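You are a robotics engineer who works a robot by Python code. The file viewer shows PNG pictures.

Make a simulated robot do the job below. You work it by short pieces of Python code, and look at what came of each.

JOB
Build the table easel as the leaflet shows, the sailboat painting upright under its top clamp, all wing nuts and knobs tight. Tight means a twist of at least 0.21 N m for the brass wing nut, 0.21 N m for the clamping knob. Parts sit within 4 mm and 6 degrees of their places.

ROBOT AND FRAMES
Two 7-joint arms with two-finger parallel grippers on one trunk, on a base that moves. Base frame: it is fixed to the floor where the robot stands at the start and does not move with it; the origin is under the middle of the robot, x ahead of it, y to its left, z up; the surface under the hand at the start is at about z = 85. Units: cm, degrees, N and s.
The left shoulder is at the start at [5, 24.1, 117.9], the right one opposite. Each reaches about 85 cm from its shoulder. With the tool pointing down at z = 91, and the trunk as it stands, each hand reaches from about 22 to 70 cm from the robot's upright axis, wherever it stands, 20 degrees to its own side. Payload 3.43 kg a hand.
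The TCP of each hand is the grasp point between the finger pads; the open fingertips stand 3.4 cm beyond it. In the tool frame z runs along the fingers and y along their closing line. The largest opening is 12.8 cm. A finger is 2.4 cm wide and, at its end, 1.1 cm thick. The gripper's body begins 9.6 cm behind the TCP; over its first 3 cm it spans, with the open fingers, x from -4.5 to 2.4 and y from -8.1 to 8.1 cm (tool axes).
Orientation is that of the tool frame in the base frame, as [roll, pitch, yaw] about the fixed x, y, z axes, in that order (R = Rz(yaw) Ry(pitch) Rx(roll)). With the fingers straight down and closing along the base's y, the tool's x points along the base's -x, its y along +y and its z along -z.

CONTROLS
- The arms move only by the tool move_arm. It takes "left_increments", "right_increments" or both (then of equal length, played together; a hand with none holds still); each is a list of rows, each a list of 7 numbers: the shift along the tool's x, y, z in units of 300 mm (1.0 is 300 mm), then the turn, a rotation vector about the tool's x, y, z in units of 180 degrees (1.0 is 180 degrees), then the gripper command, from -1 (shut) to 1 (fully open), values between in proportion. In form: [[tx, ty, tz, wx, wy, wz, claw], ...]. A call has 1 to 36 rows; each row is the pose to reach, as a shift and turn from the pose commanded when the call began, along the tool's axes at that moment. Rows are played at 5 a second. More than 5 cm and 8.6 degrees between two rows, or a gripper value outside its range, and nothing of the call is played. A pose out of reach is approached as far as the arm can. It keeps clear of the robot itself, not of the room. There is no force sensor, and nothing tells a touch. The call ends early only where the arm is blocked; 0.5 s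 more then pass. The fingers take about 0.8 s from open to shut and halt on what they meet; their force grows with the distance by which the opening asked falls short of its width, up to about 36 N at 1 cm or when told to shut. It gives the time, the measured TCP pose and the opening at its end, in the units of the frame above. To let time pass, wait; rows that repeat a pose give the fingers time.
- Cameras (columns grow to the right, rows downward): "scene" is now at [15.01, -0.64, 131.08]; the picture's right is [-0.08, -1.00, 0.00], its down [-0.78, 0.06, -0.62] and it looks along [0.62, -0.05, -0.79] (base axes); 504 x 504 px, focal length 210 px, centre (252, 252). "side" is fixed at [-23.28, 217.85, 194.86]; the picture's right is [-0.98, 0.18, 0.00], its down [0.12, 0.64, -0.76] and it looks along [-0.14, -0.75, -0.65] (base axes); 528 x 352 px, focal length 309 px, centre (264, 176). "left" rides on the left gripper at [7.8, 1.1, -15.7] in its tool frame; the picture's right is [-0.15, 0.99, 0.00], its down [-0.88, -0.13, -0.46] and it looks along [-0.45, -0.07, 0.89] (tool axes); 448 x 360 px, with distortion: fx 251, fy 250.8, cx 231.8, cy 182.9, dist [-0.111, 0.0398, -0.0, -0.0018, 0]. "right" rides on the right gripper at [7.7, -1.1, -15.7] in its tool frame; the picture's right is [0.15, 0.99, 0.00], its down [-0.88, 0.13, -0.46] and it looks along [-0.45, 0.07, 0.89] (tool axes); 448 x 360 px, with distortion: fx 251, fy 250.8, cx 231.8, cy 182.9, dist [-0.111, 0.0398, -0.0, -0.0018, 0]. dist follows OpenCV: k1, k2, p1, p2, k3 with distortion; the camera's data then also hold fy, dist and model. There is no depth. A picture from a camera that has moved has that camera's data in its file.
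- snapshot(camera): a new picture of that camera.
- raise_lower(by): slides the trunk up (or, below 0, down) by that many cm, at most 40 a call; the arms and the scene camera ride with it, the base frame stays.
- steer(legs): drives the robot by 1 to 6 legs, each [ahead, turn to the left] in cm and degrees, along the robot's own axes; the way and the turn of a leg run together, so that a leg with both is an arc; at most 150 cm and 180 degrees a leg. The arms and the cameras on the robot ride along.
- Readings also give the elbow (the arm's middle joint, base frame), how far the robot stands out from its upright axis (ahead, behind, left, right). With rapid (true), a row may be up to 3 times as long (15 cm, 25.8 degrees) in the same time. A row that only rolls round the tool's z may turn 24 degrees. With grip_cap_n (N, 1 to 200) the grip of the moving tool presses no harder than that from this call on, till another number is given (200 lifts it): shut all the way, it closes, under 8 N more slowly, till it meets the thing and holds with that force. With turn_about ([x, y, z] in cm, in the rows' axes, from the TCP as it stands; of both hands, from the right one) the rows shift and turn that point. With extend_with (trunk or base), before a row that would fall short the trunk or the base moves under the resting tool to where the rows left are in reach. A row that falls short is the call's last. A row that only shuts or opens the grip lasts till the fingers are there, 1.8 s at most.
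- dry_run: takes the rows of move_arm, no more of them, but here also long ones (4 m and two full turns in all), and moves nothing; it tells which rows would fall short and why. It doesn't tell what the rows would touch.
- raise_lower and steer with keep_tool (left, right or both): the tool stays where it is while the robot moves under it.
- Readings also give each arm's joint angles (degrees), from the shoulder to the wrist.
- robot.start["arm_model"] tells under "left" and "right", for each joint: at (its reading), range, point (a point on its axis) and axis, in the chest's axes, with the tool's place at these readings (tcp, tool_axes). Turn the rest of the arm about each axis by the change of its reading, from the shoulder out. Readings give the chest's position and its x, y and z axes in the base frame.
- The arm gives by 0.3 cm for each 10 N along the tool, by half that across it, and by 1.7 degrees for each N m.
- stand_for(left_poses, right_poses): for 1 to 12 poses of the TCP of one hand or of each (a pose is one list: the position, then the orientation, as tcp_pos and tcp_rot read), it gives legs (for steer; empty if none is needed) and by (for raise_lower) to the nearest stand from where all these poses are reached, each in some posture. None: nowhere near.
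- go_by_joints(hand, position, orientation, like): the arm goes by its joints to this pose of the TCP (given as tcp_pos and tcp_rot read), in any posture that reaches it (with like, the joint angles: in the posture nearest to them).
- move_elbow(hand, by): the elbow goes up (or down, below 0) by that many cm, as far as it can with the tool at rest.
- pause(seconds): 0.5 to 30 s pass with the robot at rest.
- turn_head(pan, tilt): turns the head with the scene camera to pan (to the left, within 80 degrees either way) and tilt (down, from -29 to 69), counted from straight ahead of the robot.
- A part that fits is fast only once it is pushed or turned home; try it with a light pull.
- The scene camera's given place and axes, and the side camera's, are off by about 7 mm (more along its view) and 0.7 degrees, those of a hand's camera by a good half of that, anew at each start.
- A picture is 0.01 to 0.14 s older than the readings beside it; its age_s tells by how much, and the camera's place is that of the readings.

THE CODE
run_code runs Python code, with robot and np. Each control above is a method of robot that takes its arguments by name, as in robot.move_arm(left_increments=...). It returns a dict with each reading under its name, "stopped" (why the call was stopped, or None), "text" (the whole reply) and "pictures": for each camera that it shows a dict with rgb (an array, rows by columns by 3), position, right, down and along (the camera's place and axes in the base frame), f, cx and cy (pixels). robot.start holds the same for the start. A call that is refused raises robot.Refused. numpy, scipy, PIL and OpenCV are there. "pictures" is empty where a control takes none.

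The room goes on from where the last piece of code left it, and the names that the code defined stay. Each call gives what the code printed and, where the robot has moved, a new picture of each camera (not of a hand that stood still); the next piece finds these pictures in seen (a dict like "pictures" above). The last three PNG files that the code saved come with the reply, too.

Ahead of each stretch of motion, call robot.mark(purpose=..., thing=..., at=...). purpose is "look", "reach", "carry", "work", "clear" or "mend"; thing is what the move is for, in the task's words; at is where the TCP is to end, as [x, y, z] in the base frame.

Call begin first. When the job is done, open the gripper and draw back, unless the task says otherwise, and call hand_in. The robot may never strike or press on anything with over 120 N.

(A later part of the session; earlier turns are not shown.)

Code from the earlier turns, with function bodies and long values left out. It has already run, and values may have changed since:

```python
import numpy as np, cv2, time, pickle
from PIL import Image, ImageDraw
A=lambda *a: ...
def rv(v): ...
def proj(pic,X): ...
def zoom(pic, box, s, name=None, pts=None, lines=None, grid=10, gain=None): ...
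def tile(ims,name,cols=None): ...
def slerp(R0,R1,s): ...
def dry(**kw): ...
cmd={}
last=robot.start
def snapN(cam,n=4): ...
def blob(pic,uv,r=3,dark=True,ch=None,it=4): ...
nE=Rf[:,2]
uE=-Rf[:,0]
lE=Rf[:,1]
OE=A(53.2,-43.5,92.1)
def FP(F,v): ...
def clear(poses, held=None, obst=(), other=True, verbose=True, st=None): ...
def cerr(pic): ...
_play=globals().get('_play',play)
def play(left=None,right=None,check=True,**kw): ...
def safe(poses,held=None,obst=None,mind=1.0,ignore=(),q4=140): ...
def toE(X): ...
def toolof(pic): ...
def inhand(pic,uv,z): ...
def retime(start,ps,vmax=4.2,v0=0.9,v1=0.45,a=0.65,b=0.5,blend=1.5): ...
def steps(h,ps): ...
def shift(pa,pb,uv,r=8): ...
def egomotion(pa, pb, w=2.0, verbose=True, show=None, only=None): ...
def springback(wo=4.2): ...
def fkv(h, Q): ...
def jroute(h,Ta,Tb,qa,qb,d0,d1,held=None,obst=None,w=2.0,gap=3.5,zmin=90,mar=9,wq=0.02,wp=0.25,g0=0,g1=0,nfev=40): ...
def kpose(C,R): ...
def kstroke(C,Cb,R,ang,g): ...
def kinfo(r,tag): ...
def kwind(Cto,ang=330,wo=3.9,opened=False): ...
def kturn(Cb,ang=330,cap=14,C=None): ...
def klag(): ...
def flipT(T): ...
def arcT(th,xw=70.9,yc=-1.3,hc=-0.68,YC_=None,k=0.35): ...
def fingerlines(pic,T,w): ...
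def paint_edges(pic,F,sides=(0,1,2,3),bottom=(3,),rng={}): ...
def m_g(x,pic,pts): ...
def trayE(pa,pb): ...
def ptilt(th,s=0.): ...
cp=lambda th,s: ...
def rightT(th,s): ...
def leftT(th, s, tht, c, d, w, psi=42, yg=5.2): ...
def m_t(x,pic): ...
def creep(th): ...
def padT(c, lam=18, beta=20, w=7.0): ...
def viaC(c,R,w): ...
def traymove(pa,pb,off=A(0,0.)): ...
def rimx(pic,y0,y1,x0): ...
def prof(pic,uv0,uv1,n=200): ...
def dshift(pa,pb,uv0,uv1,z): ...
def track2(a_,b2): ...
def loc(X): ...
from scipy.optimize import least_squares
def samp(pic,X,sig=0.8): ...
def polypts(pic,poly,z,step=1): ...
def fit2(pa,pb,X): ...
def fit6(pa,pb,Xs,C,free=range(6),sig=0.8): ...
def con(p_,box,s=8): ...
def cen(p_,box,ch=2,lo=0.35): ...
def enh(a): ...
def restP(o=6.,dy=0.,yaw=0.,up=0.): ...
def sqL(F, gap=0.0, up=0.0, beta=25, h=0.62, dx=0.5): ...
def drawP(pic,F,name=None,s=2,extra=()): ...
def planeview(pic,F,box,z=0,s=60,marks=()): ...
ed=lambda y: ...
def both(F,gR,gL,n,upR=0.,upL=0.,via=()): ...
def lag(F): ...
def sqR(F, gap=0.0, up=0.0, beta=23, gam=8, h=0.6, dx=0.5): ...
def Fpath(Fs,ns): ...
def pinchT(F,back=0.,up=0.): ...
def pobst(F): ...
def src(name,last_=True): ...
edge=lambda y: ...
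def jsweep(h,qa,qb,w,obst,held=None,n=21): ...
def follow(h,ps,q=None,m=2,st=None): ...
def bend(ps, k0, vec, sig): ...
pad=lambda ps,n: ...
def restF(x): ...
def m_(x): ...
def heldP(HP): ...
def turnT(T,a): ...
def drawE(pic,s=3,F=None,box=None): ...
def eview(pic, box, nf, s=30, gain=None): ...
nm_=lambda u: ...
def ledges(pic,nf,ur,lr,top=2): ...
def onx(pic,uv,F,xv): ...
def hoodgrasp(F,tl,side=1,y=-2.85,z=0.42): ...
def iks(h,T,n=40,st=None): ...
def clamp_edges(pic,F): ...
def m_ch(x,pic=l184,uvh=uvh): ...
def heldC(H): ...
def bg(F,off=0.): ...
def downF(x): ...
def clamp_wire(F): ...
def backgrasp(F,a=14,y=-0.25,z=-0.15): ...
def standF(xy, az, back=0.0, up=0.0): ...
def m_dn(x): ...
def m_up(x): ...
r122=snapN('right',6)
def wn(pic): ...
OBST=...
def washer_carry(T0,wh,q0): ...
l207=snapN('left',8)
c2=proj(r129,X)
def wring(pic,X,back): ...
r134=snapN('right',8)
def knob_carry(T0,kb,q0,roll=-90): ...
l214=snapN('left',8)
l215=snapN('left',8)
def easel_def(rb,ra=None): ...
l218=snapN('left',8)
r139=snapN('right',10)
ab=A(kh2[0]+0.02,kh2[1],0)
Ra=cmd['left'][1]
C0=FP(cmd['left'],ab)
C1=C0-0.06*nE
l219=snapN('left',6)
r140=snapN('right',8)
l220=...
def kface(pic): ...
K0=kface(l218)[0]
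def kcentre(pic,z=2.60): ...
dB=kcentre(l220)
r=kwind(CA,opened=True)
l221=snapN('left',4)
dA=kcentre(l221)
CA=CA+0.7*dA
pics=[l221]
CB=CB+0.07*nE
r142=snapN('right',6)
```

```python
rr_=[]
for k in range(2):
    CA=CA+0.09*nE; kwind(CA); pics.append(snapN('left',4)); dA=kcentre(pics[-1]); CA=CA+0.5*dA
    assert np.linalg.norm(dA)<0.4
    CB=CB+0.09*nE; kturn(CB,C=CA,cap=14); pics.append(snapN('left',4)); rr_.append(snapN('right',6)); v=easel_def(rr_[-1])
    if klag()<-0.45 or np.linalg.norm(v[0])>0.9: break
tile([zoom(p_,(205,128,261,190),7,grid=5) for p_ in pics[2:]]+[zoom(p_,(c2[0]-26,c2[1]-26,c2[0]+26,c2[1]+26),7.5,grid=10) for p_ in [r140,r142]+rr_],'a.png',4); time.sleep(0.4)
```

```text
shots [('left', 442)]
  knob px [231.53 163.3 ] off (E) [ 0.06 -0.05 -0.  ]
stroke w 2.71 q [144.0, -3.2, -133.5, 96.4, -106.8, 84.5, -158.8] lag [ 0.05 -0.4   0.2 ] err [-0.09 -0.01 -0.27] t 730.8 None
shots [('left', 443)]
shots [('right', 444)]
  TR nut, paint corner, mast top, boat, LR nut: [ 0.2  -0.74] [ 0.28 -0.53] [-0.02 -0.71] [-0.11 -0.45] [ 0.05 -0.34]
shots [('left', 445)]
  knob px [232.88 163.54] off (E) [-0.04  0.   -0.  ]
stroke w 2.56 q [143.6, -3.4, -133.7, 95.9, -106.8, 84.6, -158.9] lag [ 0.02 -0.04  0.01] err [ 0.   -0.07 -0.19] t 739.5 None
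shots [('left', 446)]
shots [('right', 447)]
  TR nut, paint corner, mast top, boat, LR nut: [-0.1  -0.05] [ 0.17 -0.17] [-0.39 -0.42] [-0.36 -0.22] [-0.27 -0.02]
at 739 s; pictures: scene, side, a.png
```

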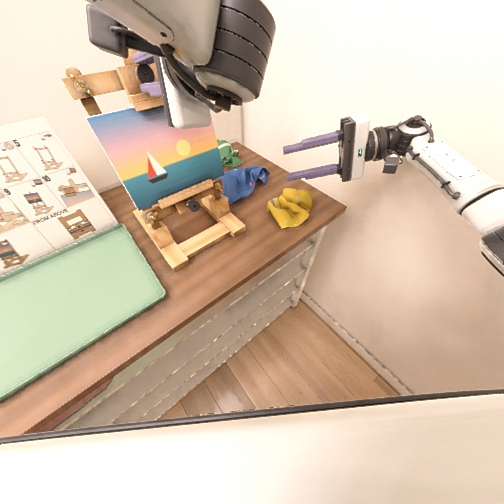

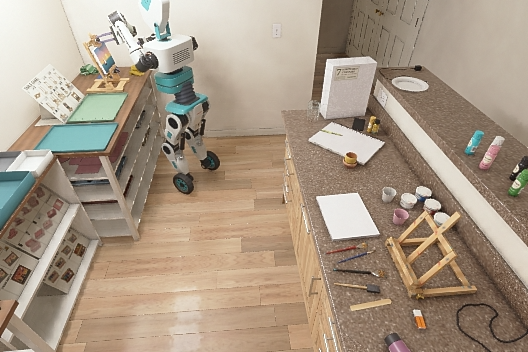

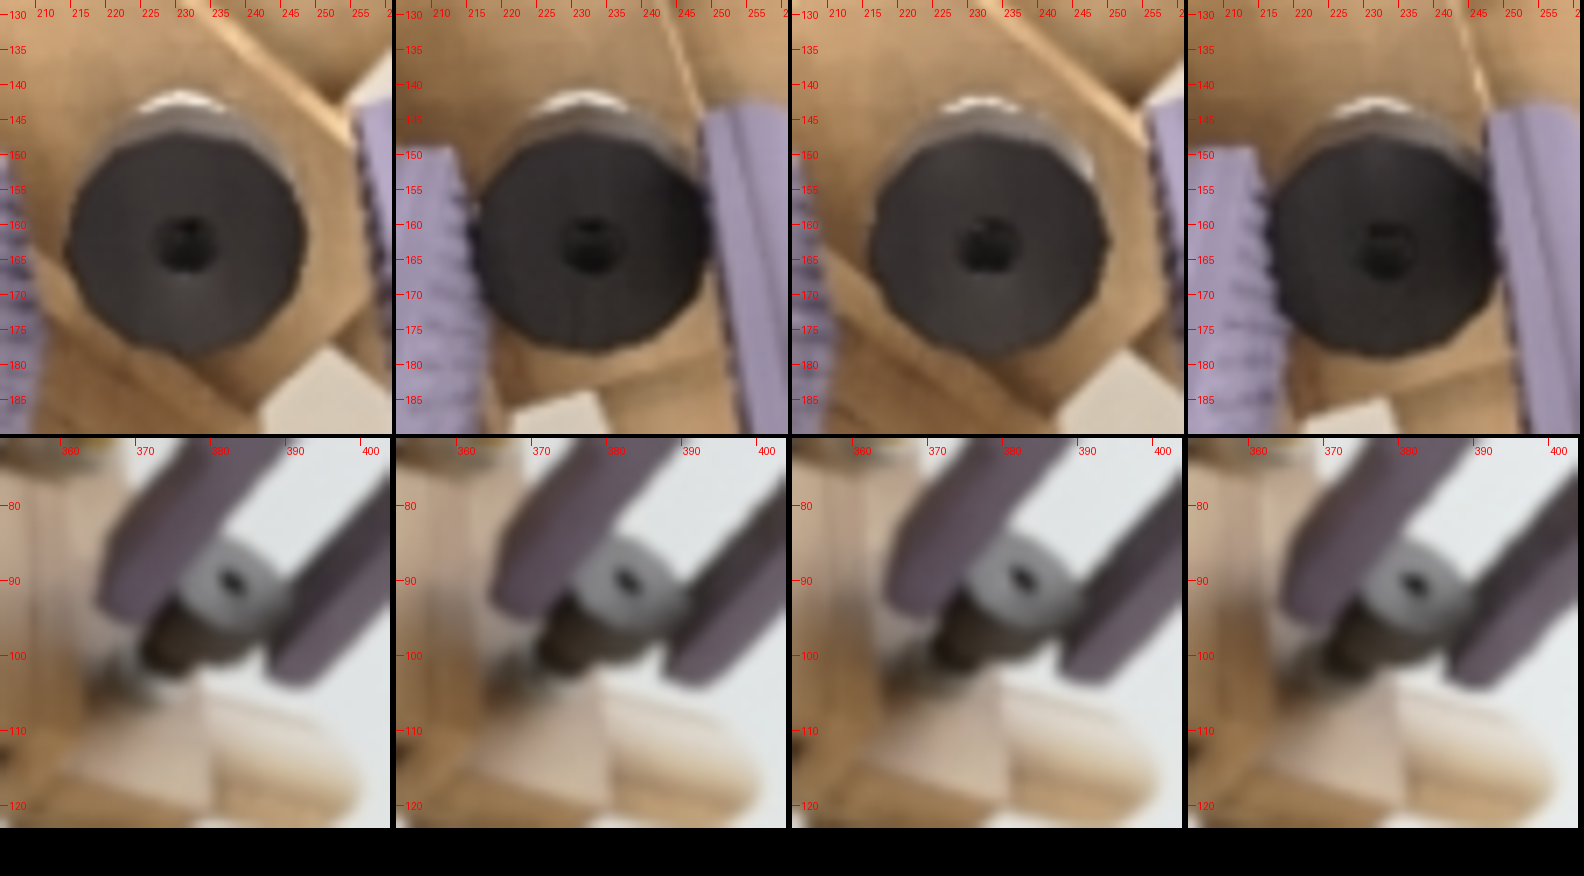

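```python
def kphase2(pic):
    T=toolof(pic); uv=kface(pic)[0]; c=FP(T,inhand(pic,uv,2.60)); g=pic['rgb'][...,0].astype(np.float32); rr=np.arange(1.15,1.65,0.01); an=[];out=[]
    for a in np.radians(np.r_[np.arange(-50,51,2.),np.arange(122,239,2.)]):
        u=proj(pic,c+rr[:,None]*(np.cos(a)*T[1][:,0]+np.sin(a)*T[1][:,1]))-0.5
        pr=cv2.remap(g,u[None,:,0].astype(np.float32),u[None,:,1].astype(np.float32),cv2.INTER_CUBIC)[0]; lo=pr[:8].mean(); th=lo+(25 if np.cos(a)>0 else 45); i=np.argmax(pr>th)
        out.append(rr[i-1]+0.01*(th-pr[i-1])/(pr[i]-pr[i-1]+1e-6) if i>0 else np.nan); an.append(a)
    an=np.array(an); out=np.array(out); res=np.zeros_like(out)
    for m in (np.cos(an)>0,np.cos(an)<0):
        m=m&np.isfinite(out); res[m]=out[m]-np.polyval(np.polyfit(an[m],out[m],2),an[m])
    z=(res*np.exp(12j*an)).mean()*2; return round(float((np.degrees(np.angle(z))/12)%30-15),1),round(float(abs(z)),3)
print([kphase2(p_) for p_ in [l214,l218,l219,l220]+pics])
CA=CA+0.09*nE; kwind(CA); pics.append(snapN('left',4)); dA=kcentre(pics[-1]); CA=CA+0.5*dA; CB=CB+0.10*nE; print(kphase2(pics[-1]))
T=cmd['left']; P=kpose(CA,T[1]); Cn=CA+(CB-CA)*150/330
r=_play(left=[(P[0],P[1],0)]+kstroke(CA,Cn,T[1],150,0),grip_cap_n=30,show=False); kinfo(r,'150'); done=150
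pf=[snapN('left',4)]; print(kphase2(pf[-1]),'cam lag',cerr(pf[-1])[1]); r143=snapN('right',6); easel_def(r143)
tile([zoom(p_,(205,128,261,190),8,grid=5) for p_ in (pics[-1],pf[-1])]+[zoom(r143,(c2[0]-26,c2[1]-26,c2[0]+26,c2[1]+26),8.6,grid=10)],'a.png',3); time.sleep(0.4)
```

```text
[(1.6, 0.016), (0.8, 0.015), (-7.4, 0.018), (-7.3, 0.016), (-7.3, 0.021), (-10.2, 0.011), (-8.4, 0.017), (-8.3, 0.009), (-7.4, 0.016), (-7.7, 0.015)]
shots [('left', 448)]
  knob px [232.   164.37] off (E) [-0.03 -0.1  -0.  ]
(-6.1, 0.02)
150 w 2.66 q [138.8, 0.7, -128.0, 96.0, -112.4, 90.9, 19.1] lag [ 0.03 -0.27  0.05] err [ 0.03  0.08 -0.18] t 746.6 None
shots [('left', 449)]
(-10.3, 0.018) cam lag [ 0.01 -0.13  0.12]
shots [('right', 450)]
  TR nut, paint corner, mast top, boat, LR nut: [ 0.4  -0.28] [ 0.12 -0.06] [ 0.81 -0.27] [-0.11 -0.04] [-0.38  0.07]
at 747 s; pictures: scene, left, side, a.png
```

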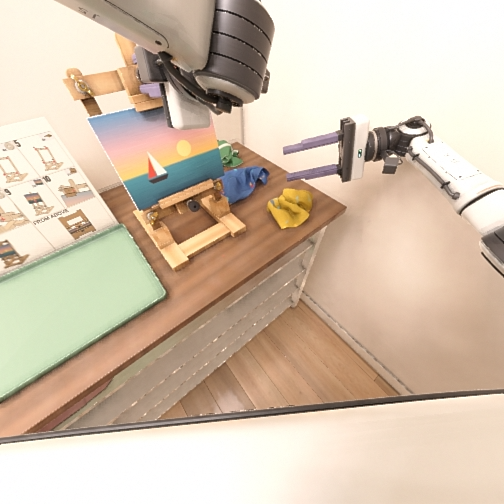

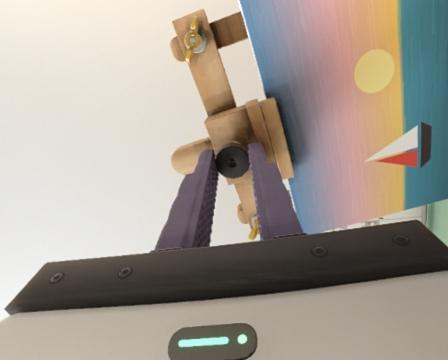

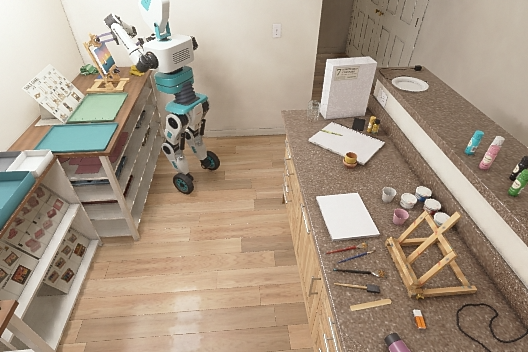

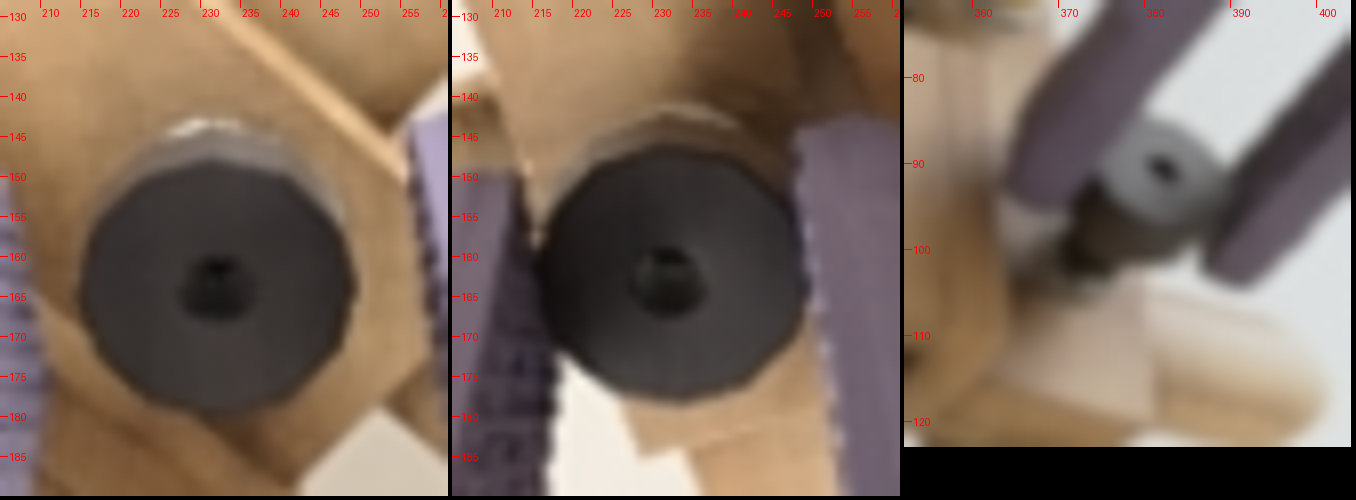

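```python
def kpiece(a,cap=30):
    global done
    R=cmd['left'][1]; Ca=CA+(CB-CA)*done/330; done+=a; Cn=CA+(CB-CA)*done/330
    n=int(np.ceil(a/20)); n=max(n,2)
    r=_play(left=[(*kpose(Ca+(Cn-Ca)*(i+1)/n,R@rv([0,0,a*(i+1)/n])),0) for i in range(n)],grip_cap_n=cap,show=False); lg=klag(); p1=snapN('left',3); pf.append(p1); l2=cerr(p1)[1][2]
    print('  turned %.0f w %.2f lag %.2f cam lag %.2f q7 %.0f'%(done,r['left_gripper_width'],lg,l2,r['left_joint angles'][6]),kphase2(p1),r['clock'],r['stopped']); return (lg+l2)/2,r
while done<329:
    lg,r=kpiece(min(36,330-done))
    if r['stopped'] or lg<-0.5: break
r144=snapN('right',6); easel_def(r144)
tile([zoom(p_,(205,128,261,190),6,grid=5) for p_ in pf]+[zoom(r144,(c2[0]-26,c2[1]-26,c2[0]+26,c2[1]+26),6.4,grid=10)],'a.png',4); time.sleep(0.4)
```

```text
shots [('left', 451)]
  turned 186 w 2.66 lag 0.21 cam lag 0.23 q7 -16 (-9.8, 0.004) 747.5 None
shots [('left', 452)]
  turned 222 w 2.66 lag 0.20 cam lag 0.13 q7 -52 (-6.3, 0.008) 748.2 None
shots [('left', 453)]
  turned 258 w 2.67 lag -0.09 cam lag -0.05 q7 -88 (-11.9, 0.013) 749.0 None
shots [('left', 454)]
  turned 294 w 2.49 lag -0.02 cam lag 0.03 q7 -124 (6.7, 0.017) 750.3 None
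shots [('left', 455)]
  turned 330 w 2.49 lag -0.65 cam lag -0.67 q7 -158 (4.3, 0.016) 751.2 None
shots [('right', 456)]
  TR nut, paint corner, mast top, boat, LR nut: [ 0.05 -0.14] [ 0.12 -0.03] [ 0.03 -0.13] [-0.07 -0.04] [-0.19  0.03]
at 751 s; pictures: scene, left, side, a.png
```

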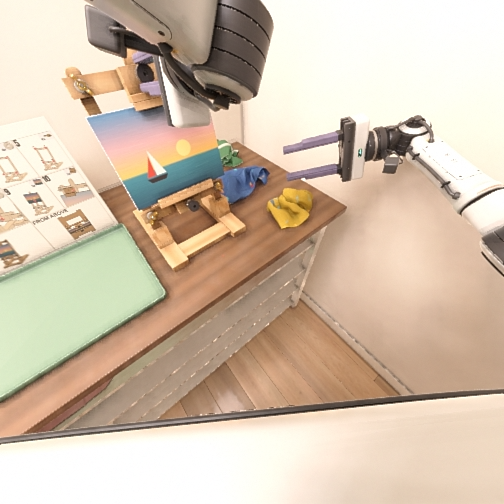

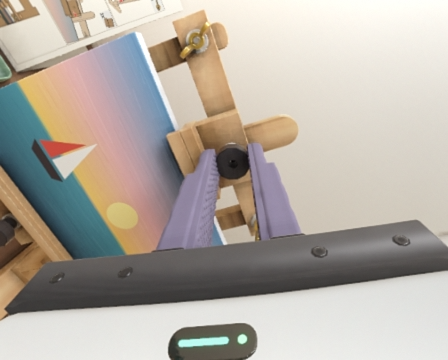

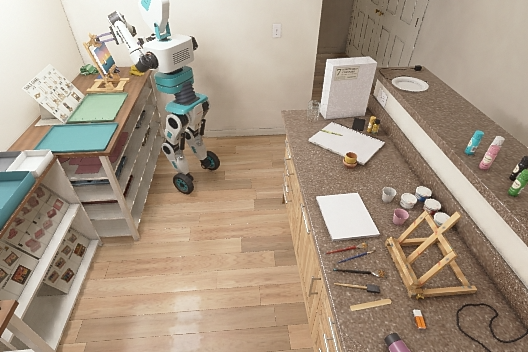

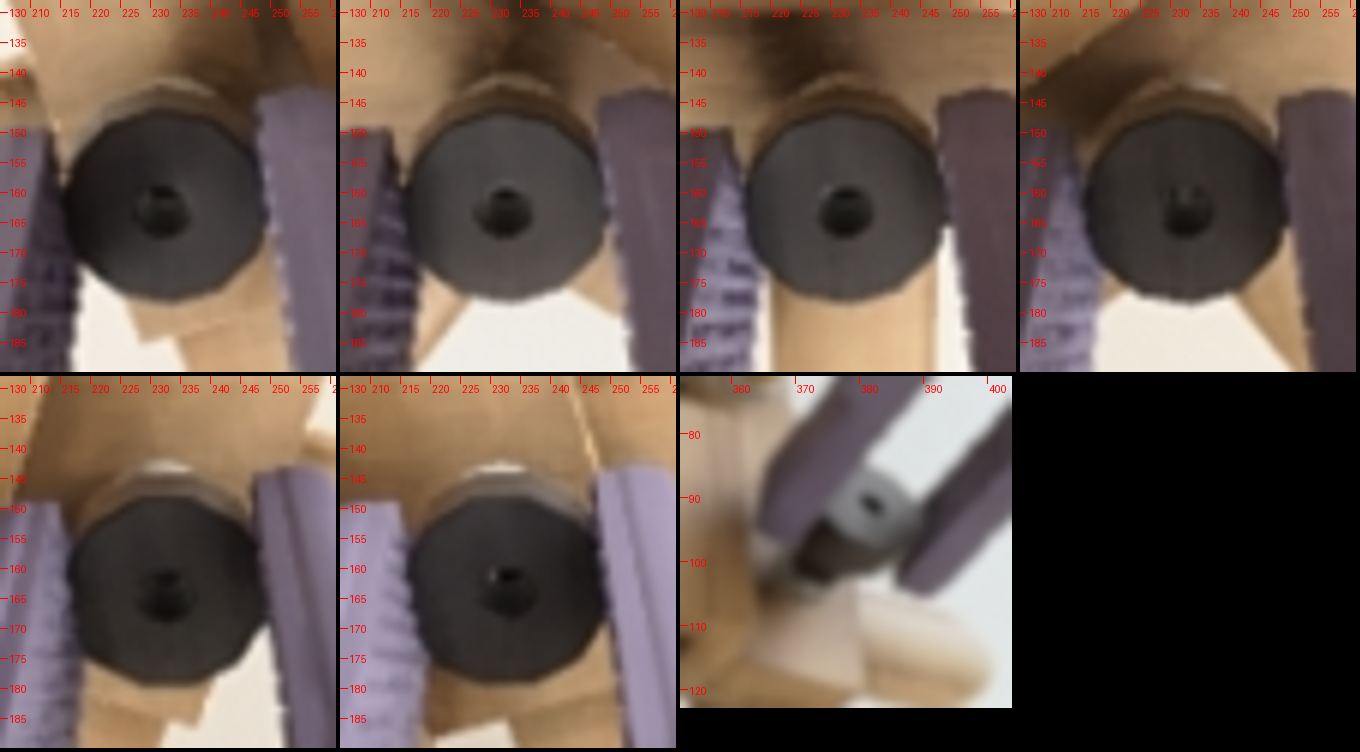

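```python
lg,r=kpiece(6)
a_,l222=springback(4.2); print(kphase2(l222)); r145=snapN('right',8); easel_def(r145)
tile([zoom(p_,(205,128,261,190),8,grid=5) for p_ in (a_,l222)]+[zoom(r145,(c2[0]-26,c2[1]-26,c2[0]+26,c2[1]+26),9.5,grid=10)],'a.png',3); time.sleep(0.4)
```

```text
shots [('left', 457)]
  turned 336 w 2.49 lag -0.87 cam lag -0.83 q7 -164 (5.6, 0.012) 751.9 None
shots [('left', 458)]
shots [('left', 459)]
ego [ 0.01  0.11 -0.09 -0.54  0.32  0.79] sd [0.   0.01 0.01 0.01 0.01 0.01] n 78 med 0.07 readings [-0.06  0.11 -0.01 -0.55  0.28  0.67]
twist about 0.46 N m
(5.3, 0.018)
shots [('right', 460)]
  TR nut, paint corner, mast top, boat, LR nut: [ 0.13 -0.12] [ 0.04 -0.1 ] [ 73.57 -56.49] [0.04 0.01] [-0.05 -0.1 ]
at 753 s; pictures: scene, left, side, a.png
```

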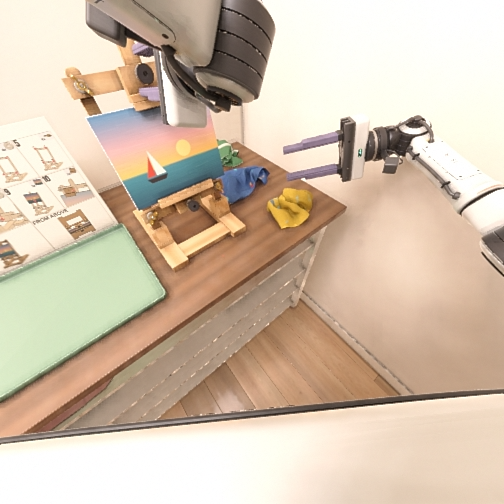

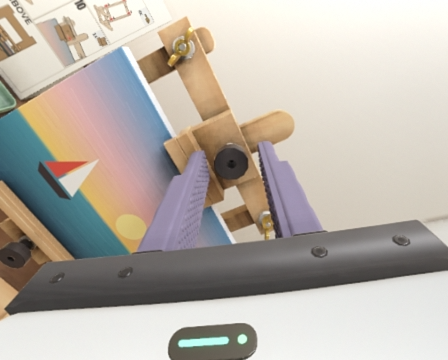

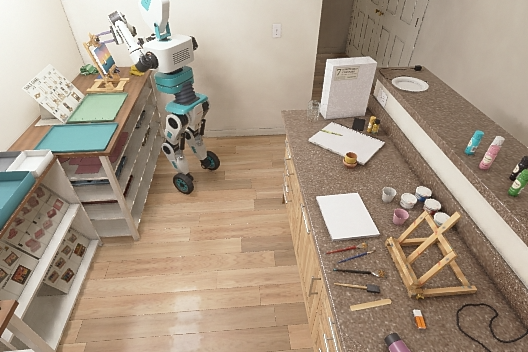

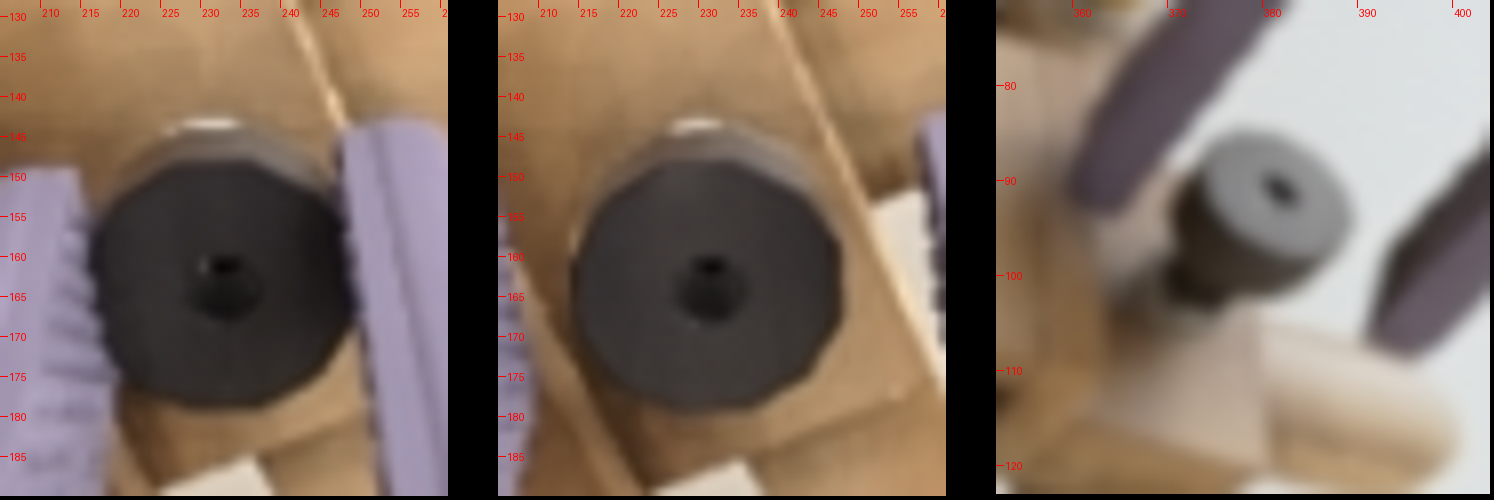

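```python
print(*src('eview')); print(*src('ledges'))
def rect(pic,n,box=(-13,20,13,37),s=40):
    l=np.arange(box[2],box[0],-1/s); u=np.arange(box[3],box[1],-1/s); Lg,Ug=np.meshgrid(l,u)
    X=OE+Lg.reshape(-1,1)*lE+Ug.reshape(-1,1)*uE+n*nE; uv=(proj(pic,X)-0.5).astype(np.float32).reshape(*Lg.shape,2)
    im=Image.fromarray(cv2.remap(pic['rgb'],uv[...,0],uv[...,1],cv2.INTER_CUBIC)); d=ImageDraw.Draw(im)
    for k in range(int(box[0]),int(box[2])+1,2): x=(box[2]-k)*s; d.line([(x,0),(x,8)],fill='red'); d.text((x+2,8),str(k),fill='red')
    for k in range(int(box[1]),int(box[3])+1,1): y=(box[3]-k)*s; d.line([(0,y),(8,y)],fill='red'); d.text((10,y-5),str(k),fill='red')
    for k in (25.4,30.9): y=(box[3]-k)*s; d.line([(0,y),(im.size[0],y)],fill='blue')
    return im
tile([rect(l207,-3.6,s=30),rect(l222,-3.6,s=30),rect(l214,-3.6,s=30),rect(pf[2],-3.6,s=30)],'a.png',2); time.sleep(0.4)
```

```text
code344 def eview(pic,box,nf,s=30,gain=None):
    # easel plane seen square on: l to the left, u up; nf(u) gives the plane's n
    l0,u0,l1,u1=box; ll=l1-(np.arange(int((l1-l0)*s))+.5)/s; uu=u1-(np.arange(int((u1-u0)*s))+.5)/s
    Lg,Ug=np.meshgrid(ll,uu); X=E(0,0,0)+Lg[...,None]*lE+Ug[...,None]*uE+nf(Ug)[...,None]*nE
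    uv=proj(pic,X.reshape(-1,3)).reshape(*Lg.shape,2)-0.5
    a=cv2.remap(pic['rgb'],uv[...,0].astype(np.float32),uv[...,1].astype(np.float32),cv2.INTER_CUBIC); im=Image.fromarray(a); d=ImageDraw.Draw(im)
    for l in range(int(np.ceil(l0)),int(l1)+1): d.line([((l1-l)*s,0),((l1-l)*s,8)],fill='red'); d.text(((l1-l)*s-6,9),str(l),fill='red')
    for u in range(int(np.ceil(u0)),int(u1)+1): d.line([(0,(u1-u)*s),(8,(u1-u)*s)],fill='red'); d.text((10,(u1-u)*s-5),str(u),fill='red')
    return im,a,ll,uu

code344 def ledges(pic,nf,ur,lr,top=2):
    im,a,ll,uu=eview(pic,(lr[0],ur[0],lr[1],ur[1]),nf,50); g=np.linalg.norm(np.diff(gaussian_filter(a.astype(float).mean(0),(2,0)),axis=0),axis=1)
    k=[i for i in range(1,len(g)-1) if g[i]>=g[i-1] and g[i]>g[i+1]]; k=sorted(k,key=lambda i:-g[i])[:top]; return [(round((ll[i]+ll[i+1])/2,2),round(g[i],1)) for i in k]
at 753 s; pictures: a.png
```

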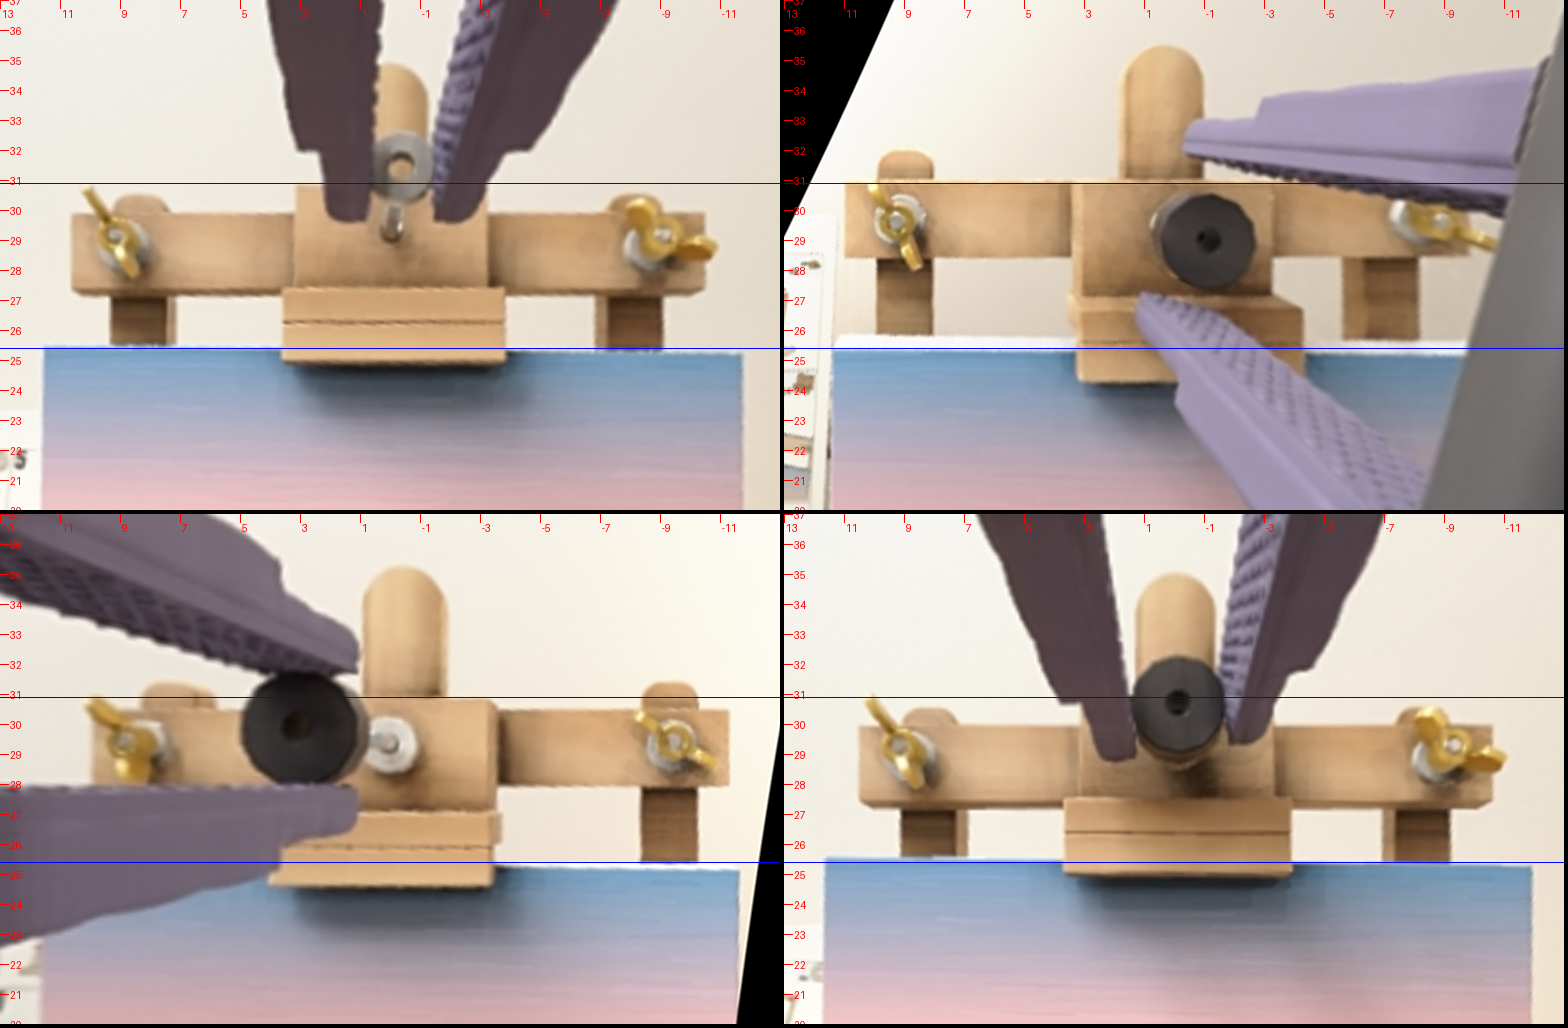

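```python
p,R=cmd['left']; Tout=(p-3.5*nE,R)
pe=p-9*nE+13*lE-4*uE; Re=rv([0,0,-22])@R@rv([0,0,-35])
W=[Tout+(4.2,),(p-7*nE+4*lE-1*uE,slerp(R,Re,0.35),5.5),(pe,Re,7.0)]
ps=retime((p,R,4.2),W,vmax=3.2,v0=0.9,v1=0.8); print(len(ps),steps('left',ps),pe)
safe({'left':ps[3:]},None,None,2.0)
robot.mark(purpose='clear',thing='clamping knob',at=[float(v) for v in pe])
r=play(left=ps)
l223=snapN('left',8); r146=snapN('right',8); s56=snapN('scene',8); easel_def(r146)
tile([zoom(s56,(50,10,290,290),4,grid=20)],'a.png'); tile([zoom(r146,(90,0,420,190),4,grid=20)],'b.png'); tile([zoom(l223,(0,0,448,300),2.8,grid=50)],'c.png'); time.sleep(0.4)
```

```text
11 (np.float64(2.3605650159554465), np.float64(5.667290848039161)) [ 42.04 -29.58 120.63]
rows 8 ik {'left': 1.69} closest [((5.8, 0), ('left', 'finger', 'cstud')), ((5.9, 0), ('left', 'finger', 'hood')), ((6.3, 1), ('left', 'fore', 'head')), ((6.5, 7), ('left', 'wrist', 'head')), ((7.0, 0), ('left', 'finger', 'paint')), ((7.4, 0), ('left', 'finger', 'clamp'))]
   left q end [ 159.   22. -126.  142. -117.   84. -122.] min [ 151.    0. -128.  109. -118.   84. -154.] max [ 159.   22. -126.  142. -105.   86. -122.]
Traceback (most recent call last):
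  File "code420", line 5, in <module>
    safe({'left':ps[3:]},None,None,2.0)
    ~~~~^^^^^^^^^^^^^^^^^^^^^^^^^^^^^^^
  File "code51", line 11, in safe
    if bad: raise RuntimeError(str(bad))
            ^^^^^^^^^^^^^^^^^^^^^^^^^^^^
RuntimeError: [('left', 5, 0.39, array([ 159.,   21., -127.,  142., -118.,   84., -123.]))]
at 753 s; pictures: none, as the robot has not moved
```

```python
p,R=cmd['left']
for back,dl,du in ((10,0,-4),(9,2,-6),(11,-2,-5)):
    pe=p-back*nE+dl*lE+du*uE; Re=R
    W=[Tout+(4.2,),(pe,Re,7.0)]
    ps=retime((p,R,4.2),W,vmax=3.0,v0=0.9,v1=0.8); print(len(ps),steps('left',ps),pe); w=clear({'left':ps[2:]},None,OBST); print(dry(left=ps)[:200])
```

```text
7 (np.float64(2.848495748200663), np.float64(0.0)) [ 39.7  -42.41 120.84]
rows 5 ik {'left': 0.02} closest [((3.6, 4), ('left', 'fore', 'head')), ((4.5, 0), ('left', 'finger', 'cstud')), ((4.7, 0), ('left', 'finger', 'hood')), ((5.9, 0), ('left', 'finger', 'paint')), ((6.2, 0), ('left', 'finger', 'clamp')), ((6.4, 0), ('left', 'finger', 'mast'))]
   left q end [ 148.  -11. -124.  103.  -97.   94. -156.] min [ 147.  -11. -130.   99. -103.   88. -163.] max [ 148.   -6. -124.  103.  -97.   94. -156.]
every row is in reach
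7 (np.float64(2.8992689259776174), np.float64(0.0)) [ 40.47 -40.48 118.68]
rows 5 ik {'left': 0.01} closest [((4.3, 0), ('left', 'finger', 'cstud')), ((4.5, 0), ('left', 'finger', 'hood')), ((4.6, 4), ('left', 'fore', 'head')), ((5.7, 0), ('left', 'finger', 'paint')), ((6.0, 0), ('left', 'finger', 'clamp')), ((6.3, 0), ('left', 'finger', 'mast'))]
   left q end [ 147.  -10. -126.  108.  -99.   94. -151.] min [ 147.  -10. -130.  100. -103.   88. -162.] max [ 147.   -6. -126.  108.  -99.   94. -151.]
every row is in reach
7 (np.float64(2.9575465378460866), np.float64(0.0)) [ 38.31 -44.27 120.07]
rows 5 ik {'left': 0.01} closest [((3.1, 4), ('left', 'fore', 'head')), ((4.6, 0), ('left', 'finger', 'cstud')), ((4.8, 0), ('left', 'finger', 'hood')), ((5.9, 0), ('left', 'finger', 'paint')), ((6.3, 0), ('left', 'finger', 'clamp')), ((6.5, 0), ('left', 'finger', 'mast'))]
   left q end [ 146.  -15. -124.   98.  -97.   95. -157.] min [ 146.  -15. -130.   98. -103.   88. -163.] max [ 146.   -6. -124.   99.  -97.   95. -157.]
every row is in reach
at 753 s; pictures: scene, side
```

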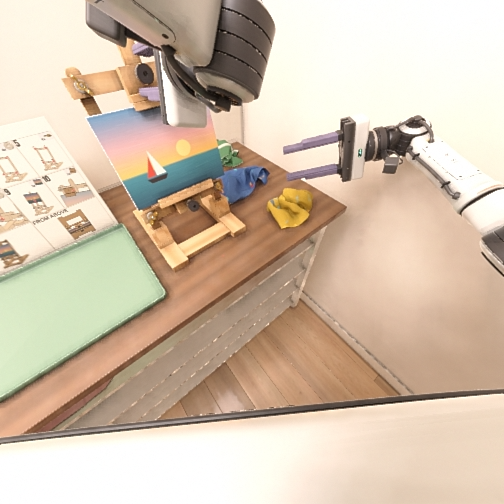

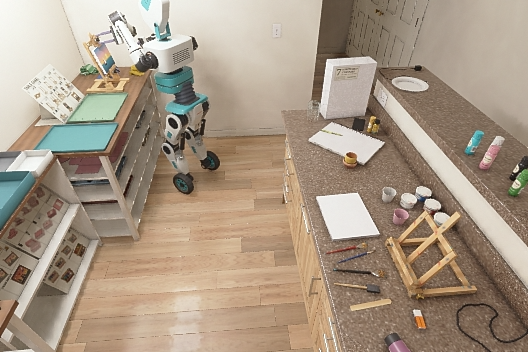

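```python
qe=np.array([124,60,-108,116,-103,98,-120.]); pe,Re,el,wr=fkv('left',qe[None]); pe,Re=pe[0],Re[0]; print(pe,Re[:,2],el,wr,toE(pe))
p,R=cmd['left']; Tout=(p-3.0*nE,R)
W=jroute('left',Tout,(pe,Re),A(last['left_joint angles']),qe,-2.5*nE+1.5*lE,(0,0,0),w=7.0,g0=4.2,g1=7.0)
ps=retime((p,R,4.2),[Tout+(4.2,)]+W,vmax=3.8,v0=0.9,v1=0.8); print(len(ps),steps('left',ps)); w=clear({'left':ps[2:]},None,OBST); print(dry(left=ps)[:300])
```

```text
[ 57.12 -18.15 109.59] [ 0.54  0.05 -0.84] [[ 44.7   10.72 126.85]] [[ 44.27 -19.25 129.36]] [25.84 17.43 -2.16]
jroute cost 56 length 48 q mid [ 135.   23. -117.  113. -101.  104. -130.]
17 (np.float64(2.788371770803999), np.float64(6.873669532397761))
rows 15 ik {'left': 0.01} closest [((3.5, 5), ('left', 'finger', 'paint')), ((3.7, 0), ('left', 'finger', 'cstud')), ((3.8, 4), ('left', 'finger', 'nutTL')), ((4.0, 0), ('left', 'finger', 'hood')), ((4.7, 4), ('left', 'finger', 'stud')), ((5.3, 0), ('left', 'finger', 'clamp'))]
   left q end [ 150.   49. -141.  116.  -92.   79. -118.] min [ 147.   -4. -141.  100. -102.   79. -160.] max [ 150.   49. -129.  117.  -91.   92. -118.]
every row is in reach
at 753 s; pictures: scene, side
```

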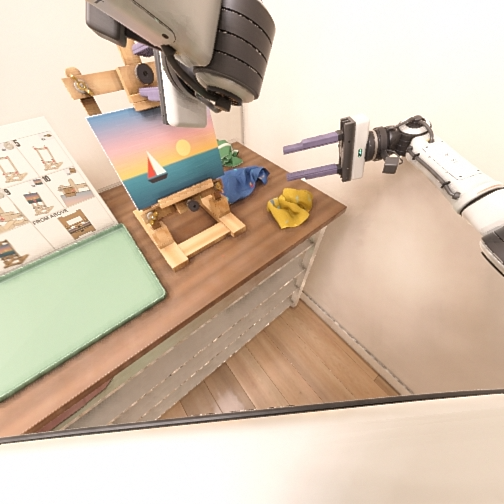

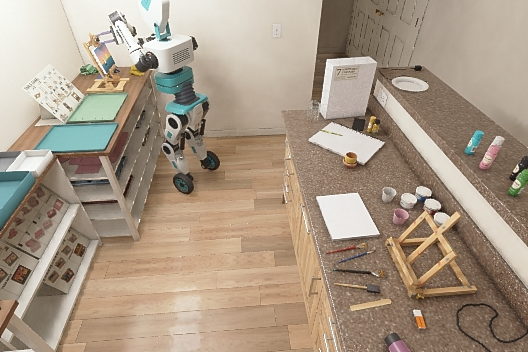

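```python
qe=np.array([124,68,-108,125,-103,98,-122.]); pe,Re,el,wr=fkv('left',qe[None]); pe,Re=pe[0],Re[0]; print(pe,Re[:,2],toE(pe))
W=jroute('left',Tout,(pe,Re),A(last['left_joint angles']),qe,-3*nE+1.5*lE,(0,0,0),w=7.0,g0=4.2,g1=7.0,gap=5.0)
ps=retime((p,R,4.2),[Tout+(4.2,)]+W,vmax=3.8,v0=0.9,v1=0.8); print(len(ps),steps('left',ps))
safe({'left':ps[2:]},None,None,3.0)
robot.mark(purpose='clear',thing='clamping knob',at=[float(v) for v in pe])
r=play(left=ps)
l223=snapN('left',8); r146=snapN('right',8); s56=snapN('scene',8); easel_def(r146)
tile([zoom(s56,(50,10,290,290),4,grid=20)],'a.png'); tile([zoom(r146,(90,0,420,190),4,grid=20)],'b.png'); time.sleep(0.4)
```

```text
[ 54.55 -15.04 107.34] [ 0.51  0.02 -0.86] [28.66 14.63 -4.51]
jroute cost 59 length 48 q mid [ 136.   25. -116.  118.  -99.  104. -130.]
17 (np.float64(2.9754762362407514), np.float64(6.857029584299698))
rows 15 ik {'left': 0} closest [((4.1, 0), ('left', 'finger', 'cstud')), ((4.3, 0), ('left', 'finger', 'hood')), ((5.0, 5), ('left', 'finger', 'paint')), ((5.3, 4), ('left', 'finger', 'nutTL')), ((5.7, 0), ('left', 'finger', 'clamp')), ((6.0, 0), ('left', 'finger', 'mast'))]
   left q end [ 154.   57. -145.  125.  -94.   80. -119.] min [ 147.   -4. -145.  100. -102.   80. -161.] max [ 154.   57. -127.  125.  -90.   93. -119.]
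t 756.5 stopped None base [-2.37, -14.52, -40.3] chest z 117.78
  left [ 54.32 -14.94 107.29] [160.1, 24.3, 140.9] w 6.92 q [138.8, 65.4, -125.0, 125.6, -99.7, 91.6, -120.4] err(tool) [ 0.24 -0.05 -0.07] [ 0.04 -0.07  0.01]
shots [('left', 461)]
shots [('right', 462)]
shots [('scene', 463)]
  TR nut, paint corner, mast top, boat, LR nut: [ 0.47 -0.43] [ 0.08 -0.11] [ 0.77 -0.17] [0.27 0.13] [ 0.01 -0.06]
at 757 s; pictures: scene, left, side, a.png, b.png
```

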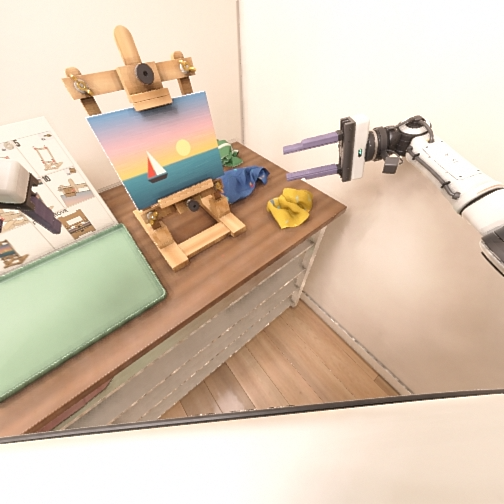

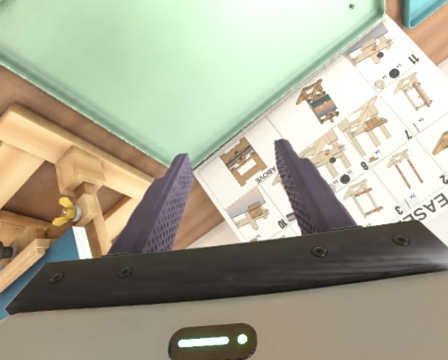

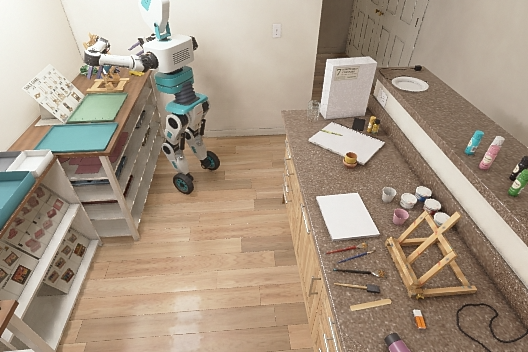

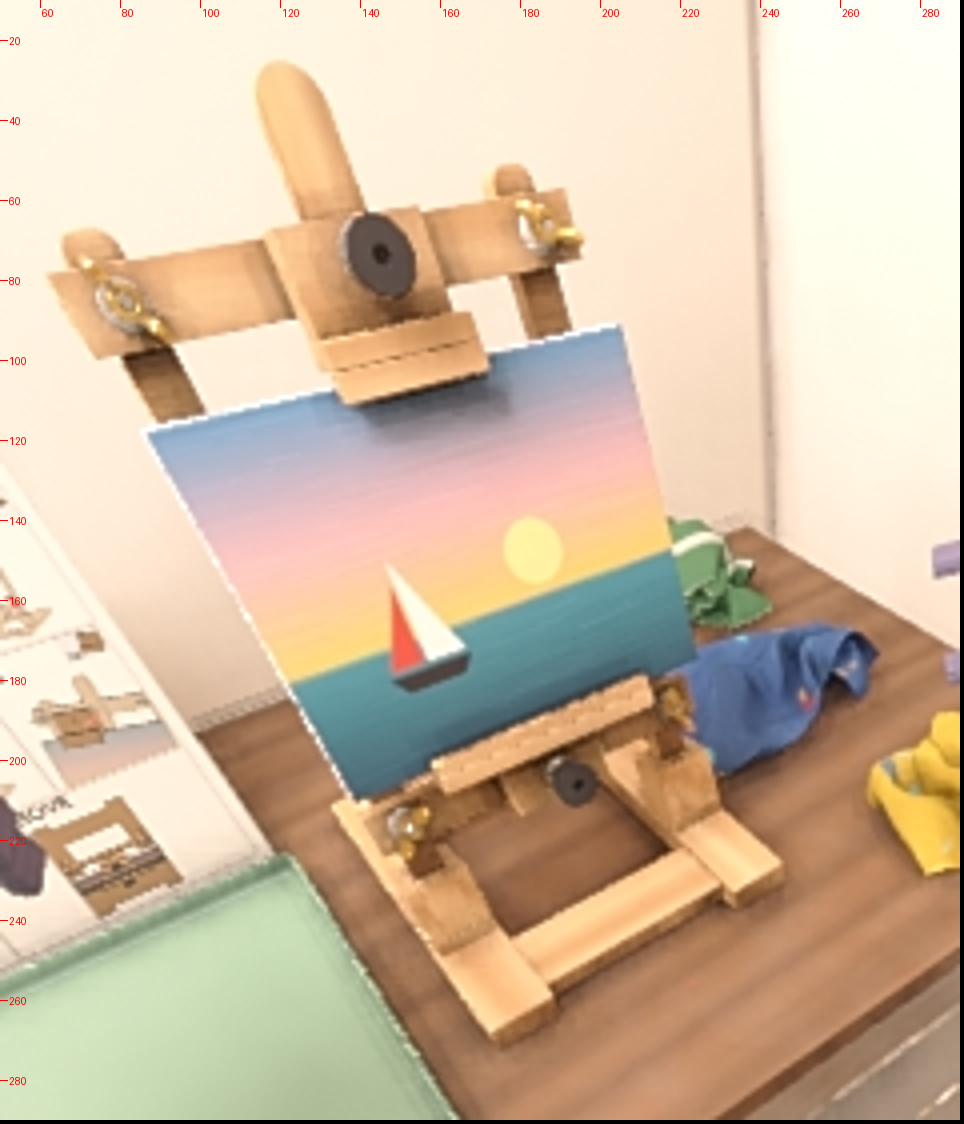

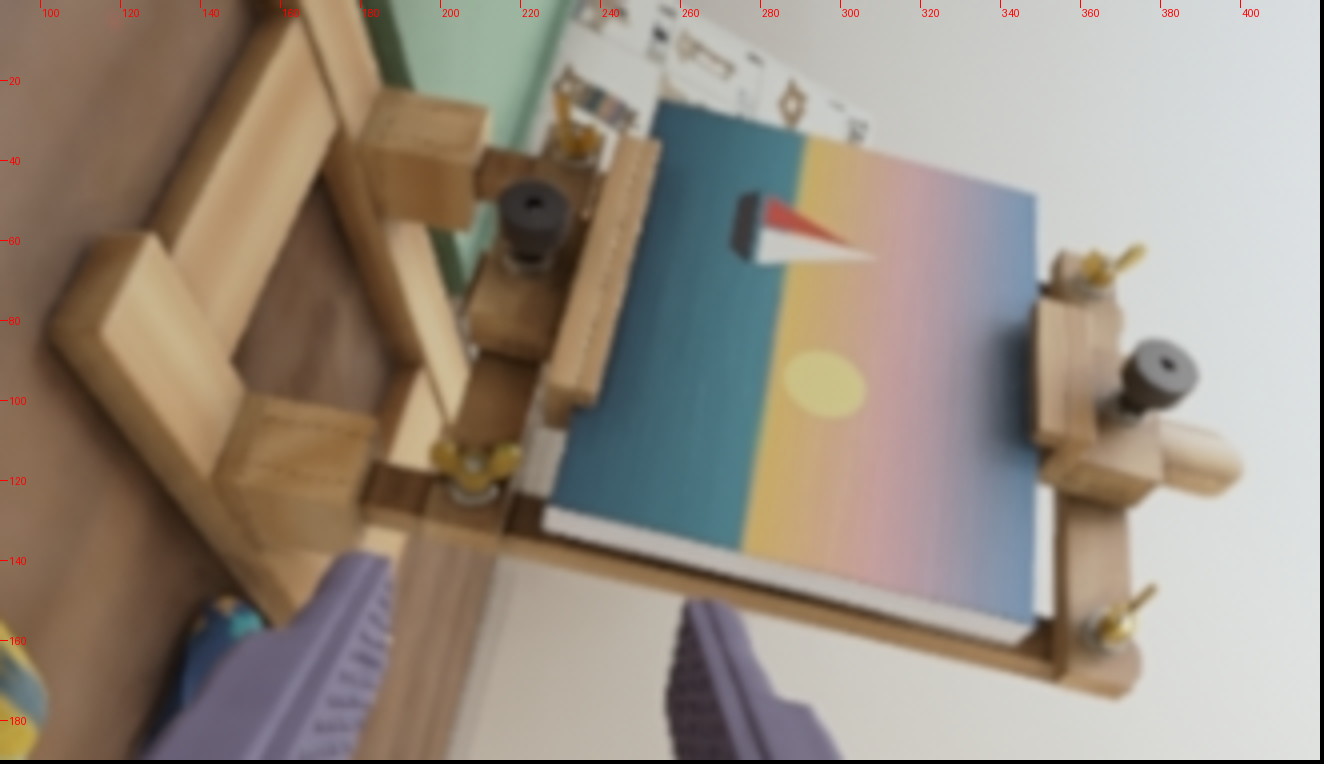

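```python
sd=snapN('side',6); s0=robot.start['pictures']['side']
a=Image.fromarray(np.asarray(s0['rgb']).astype(np.uint8)).crop((0,20,200,200)).resize((800,720),Image.BICUBIC); b=Image.fromarray(np.asarray(sd['rgb']).astype(np.uint8)).crop((0,20,200,200)).resize((800,720),Image.BICUBIC)
tile([a,b],'a.png',2)
im=zoom(l223,(200,10,440,230),5,grid=0).rotate(205,Image.BICUBIC,expand=True); tile([im],'b.png')
for nm,uv in (('TL nut',(368,65)),('TR nut',(368,155)),('LL nut',(233,32)),('LR nut',(208,117)),('low knob',(223,54)),('boat',(286,57)),('sun',(296,96)),('paint corner',(348,156)),('ledge',(232,100))):
    print(nm,shift(r122,r146,uv,7))
print('clamp+mast',shift(r134,r146,(350,110),5)); time.sleep(0.4)
```

```text
shots [('side', 464)]
TL nut [-10.72 165.24]
TR nut [ 0.93 -0.65]
LL nut [ 0.03 -0.09]
LR nut [-0.02  0.07]
low knob [ 0.19 -0.03]
boat [0.47 0.45]
sun [ 7.46 46.92]
paint corner [-0.11 -0.09]
ledge [-0.24  0.09]
clamp+mast [ 0.31 -0.62]
at 757 s; pictures: a.png, b.png
```

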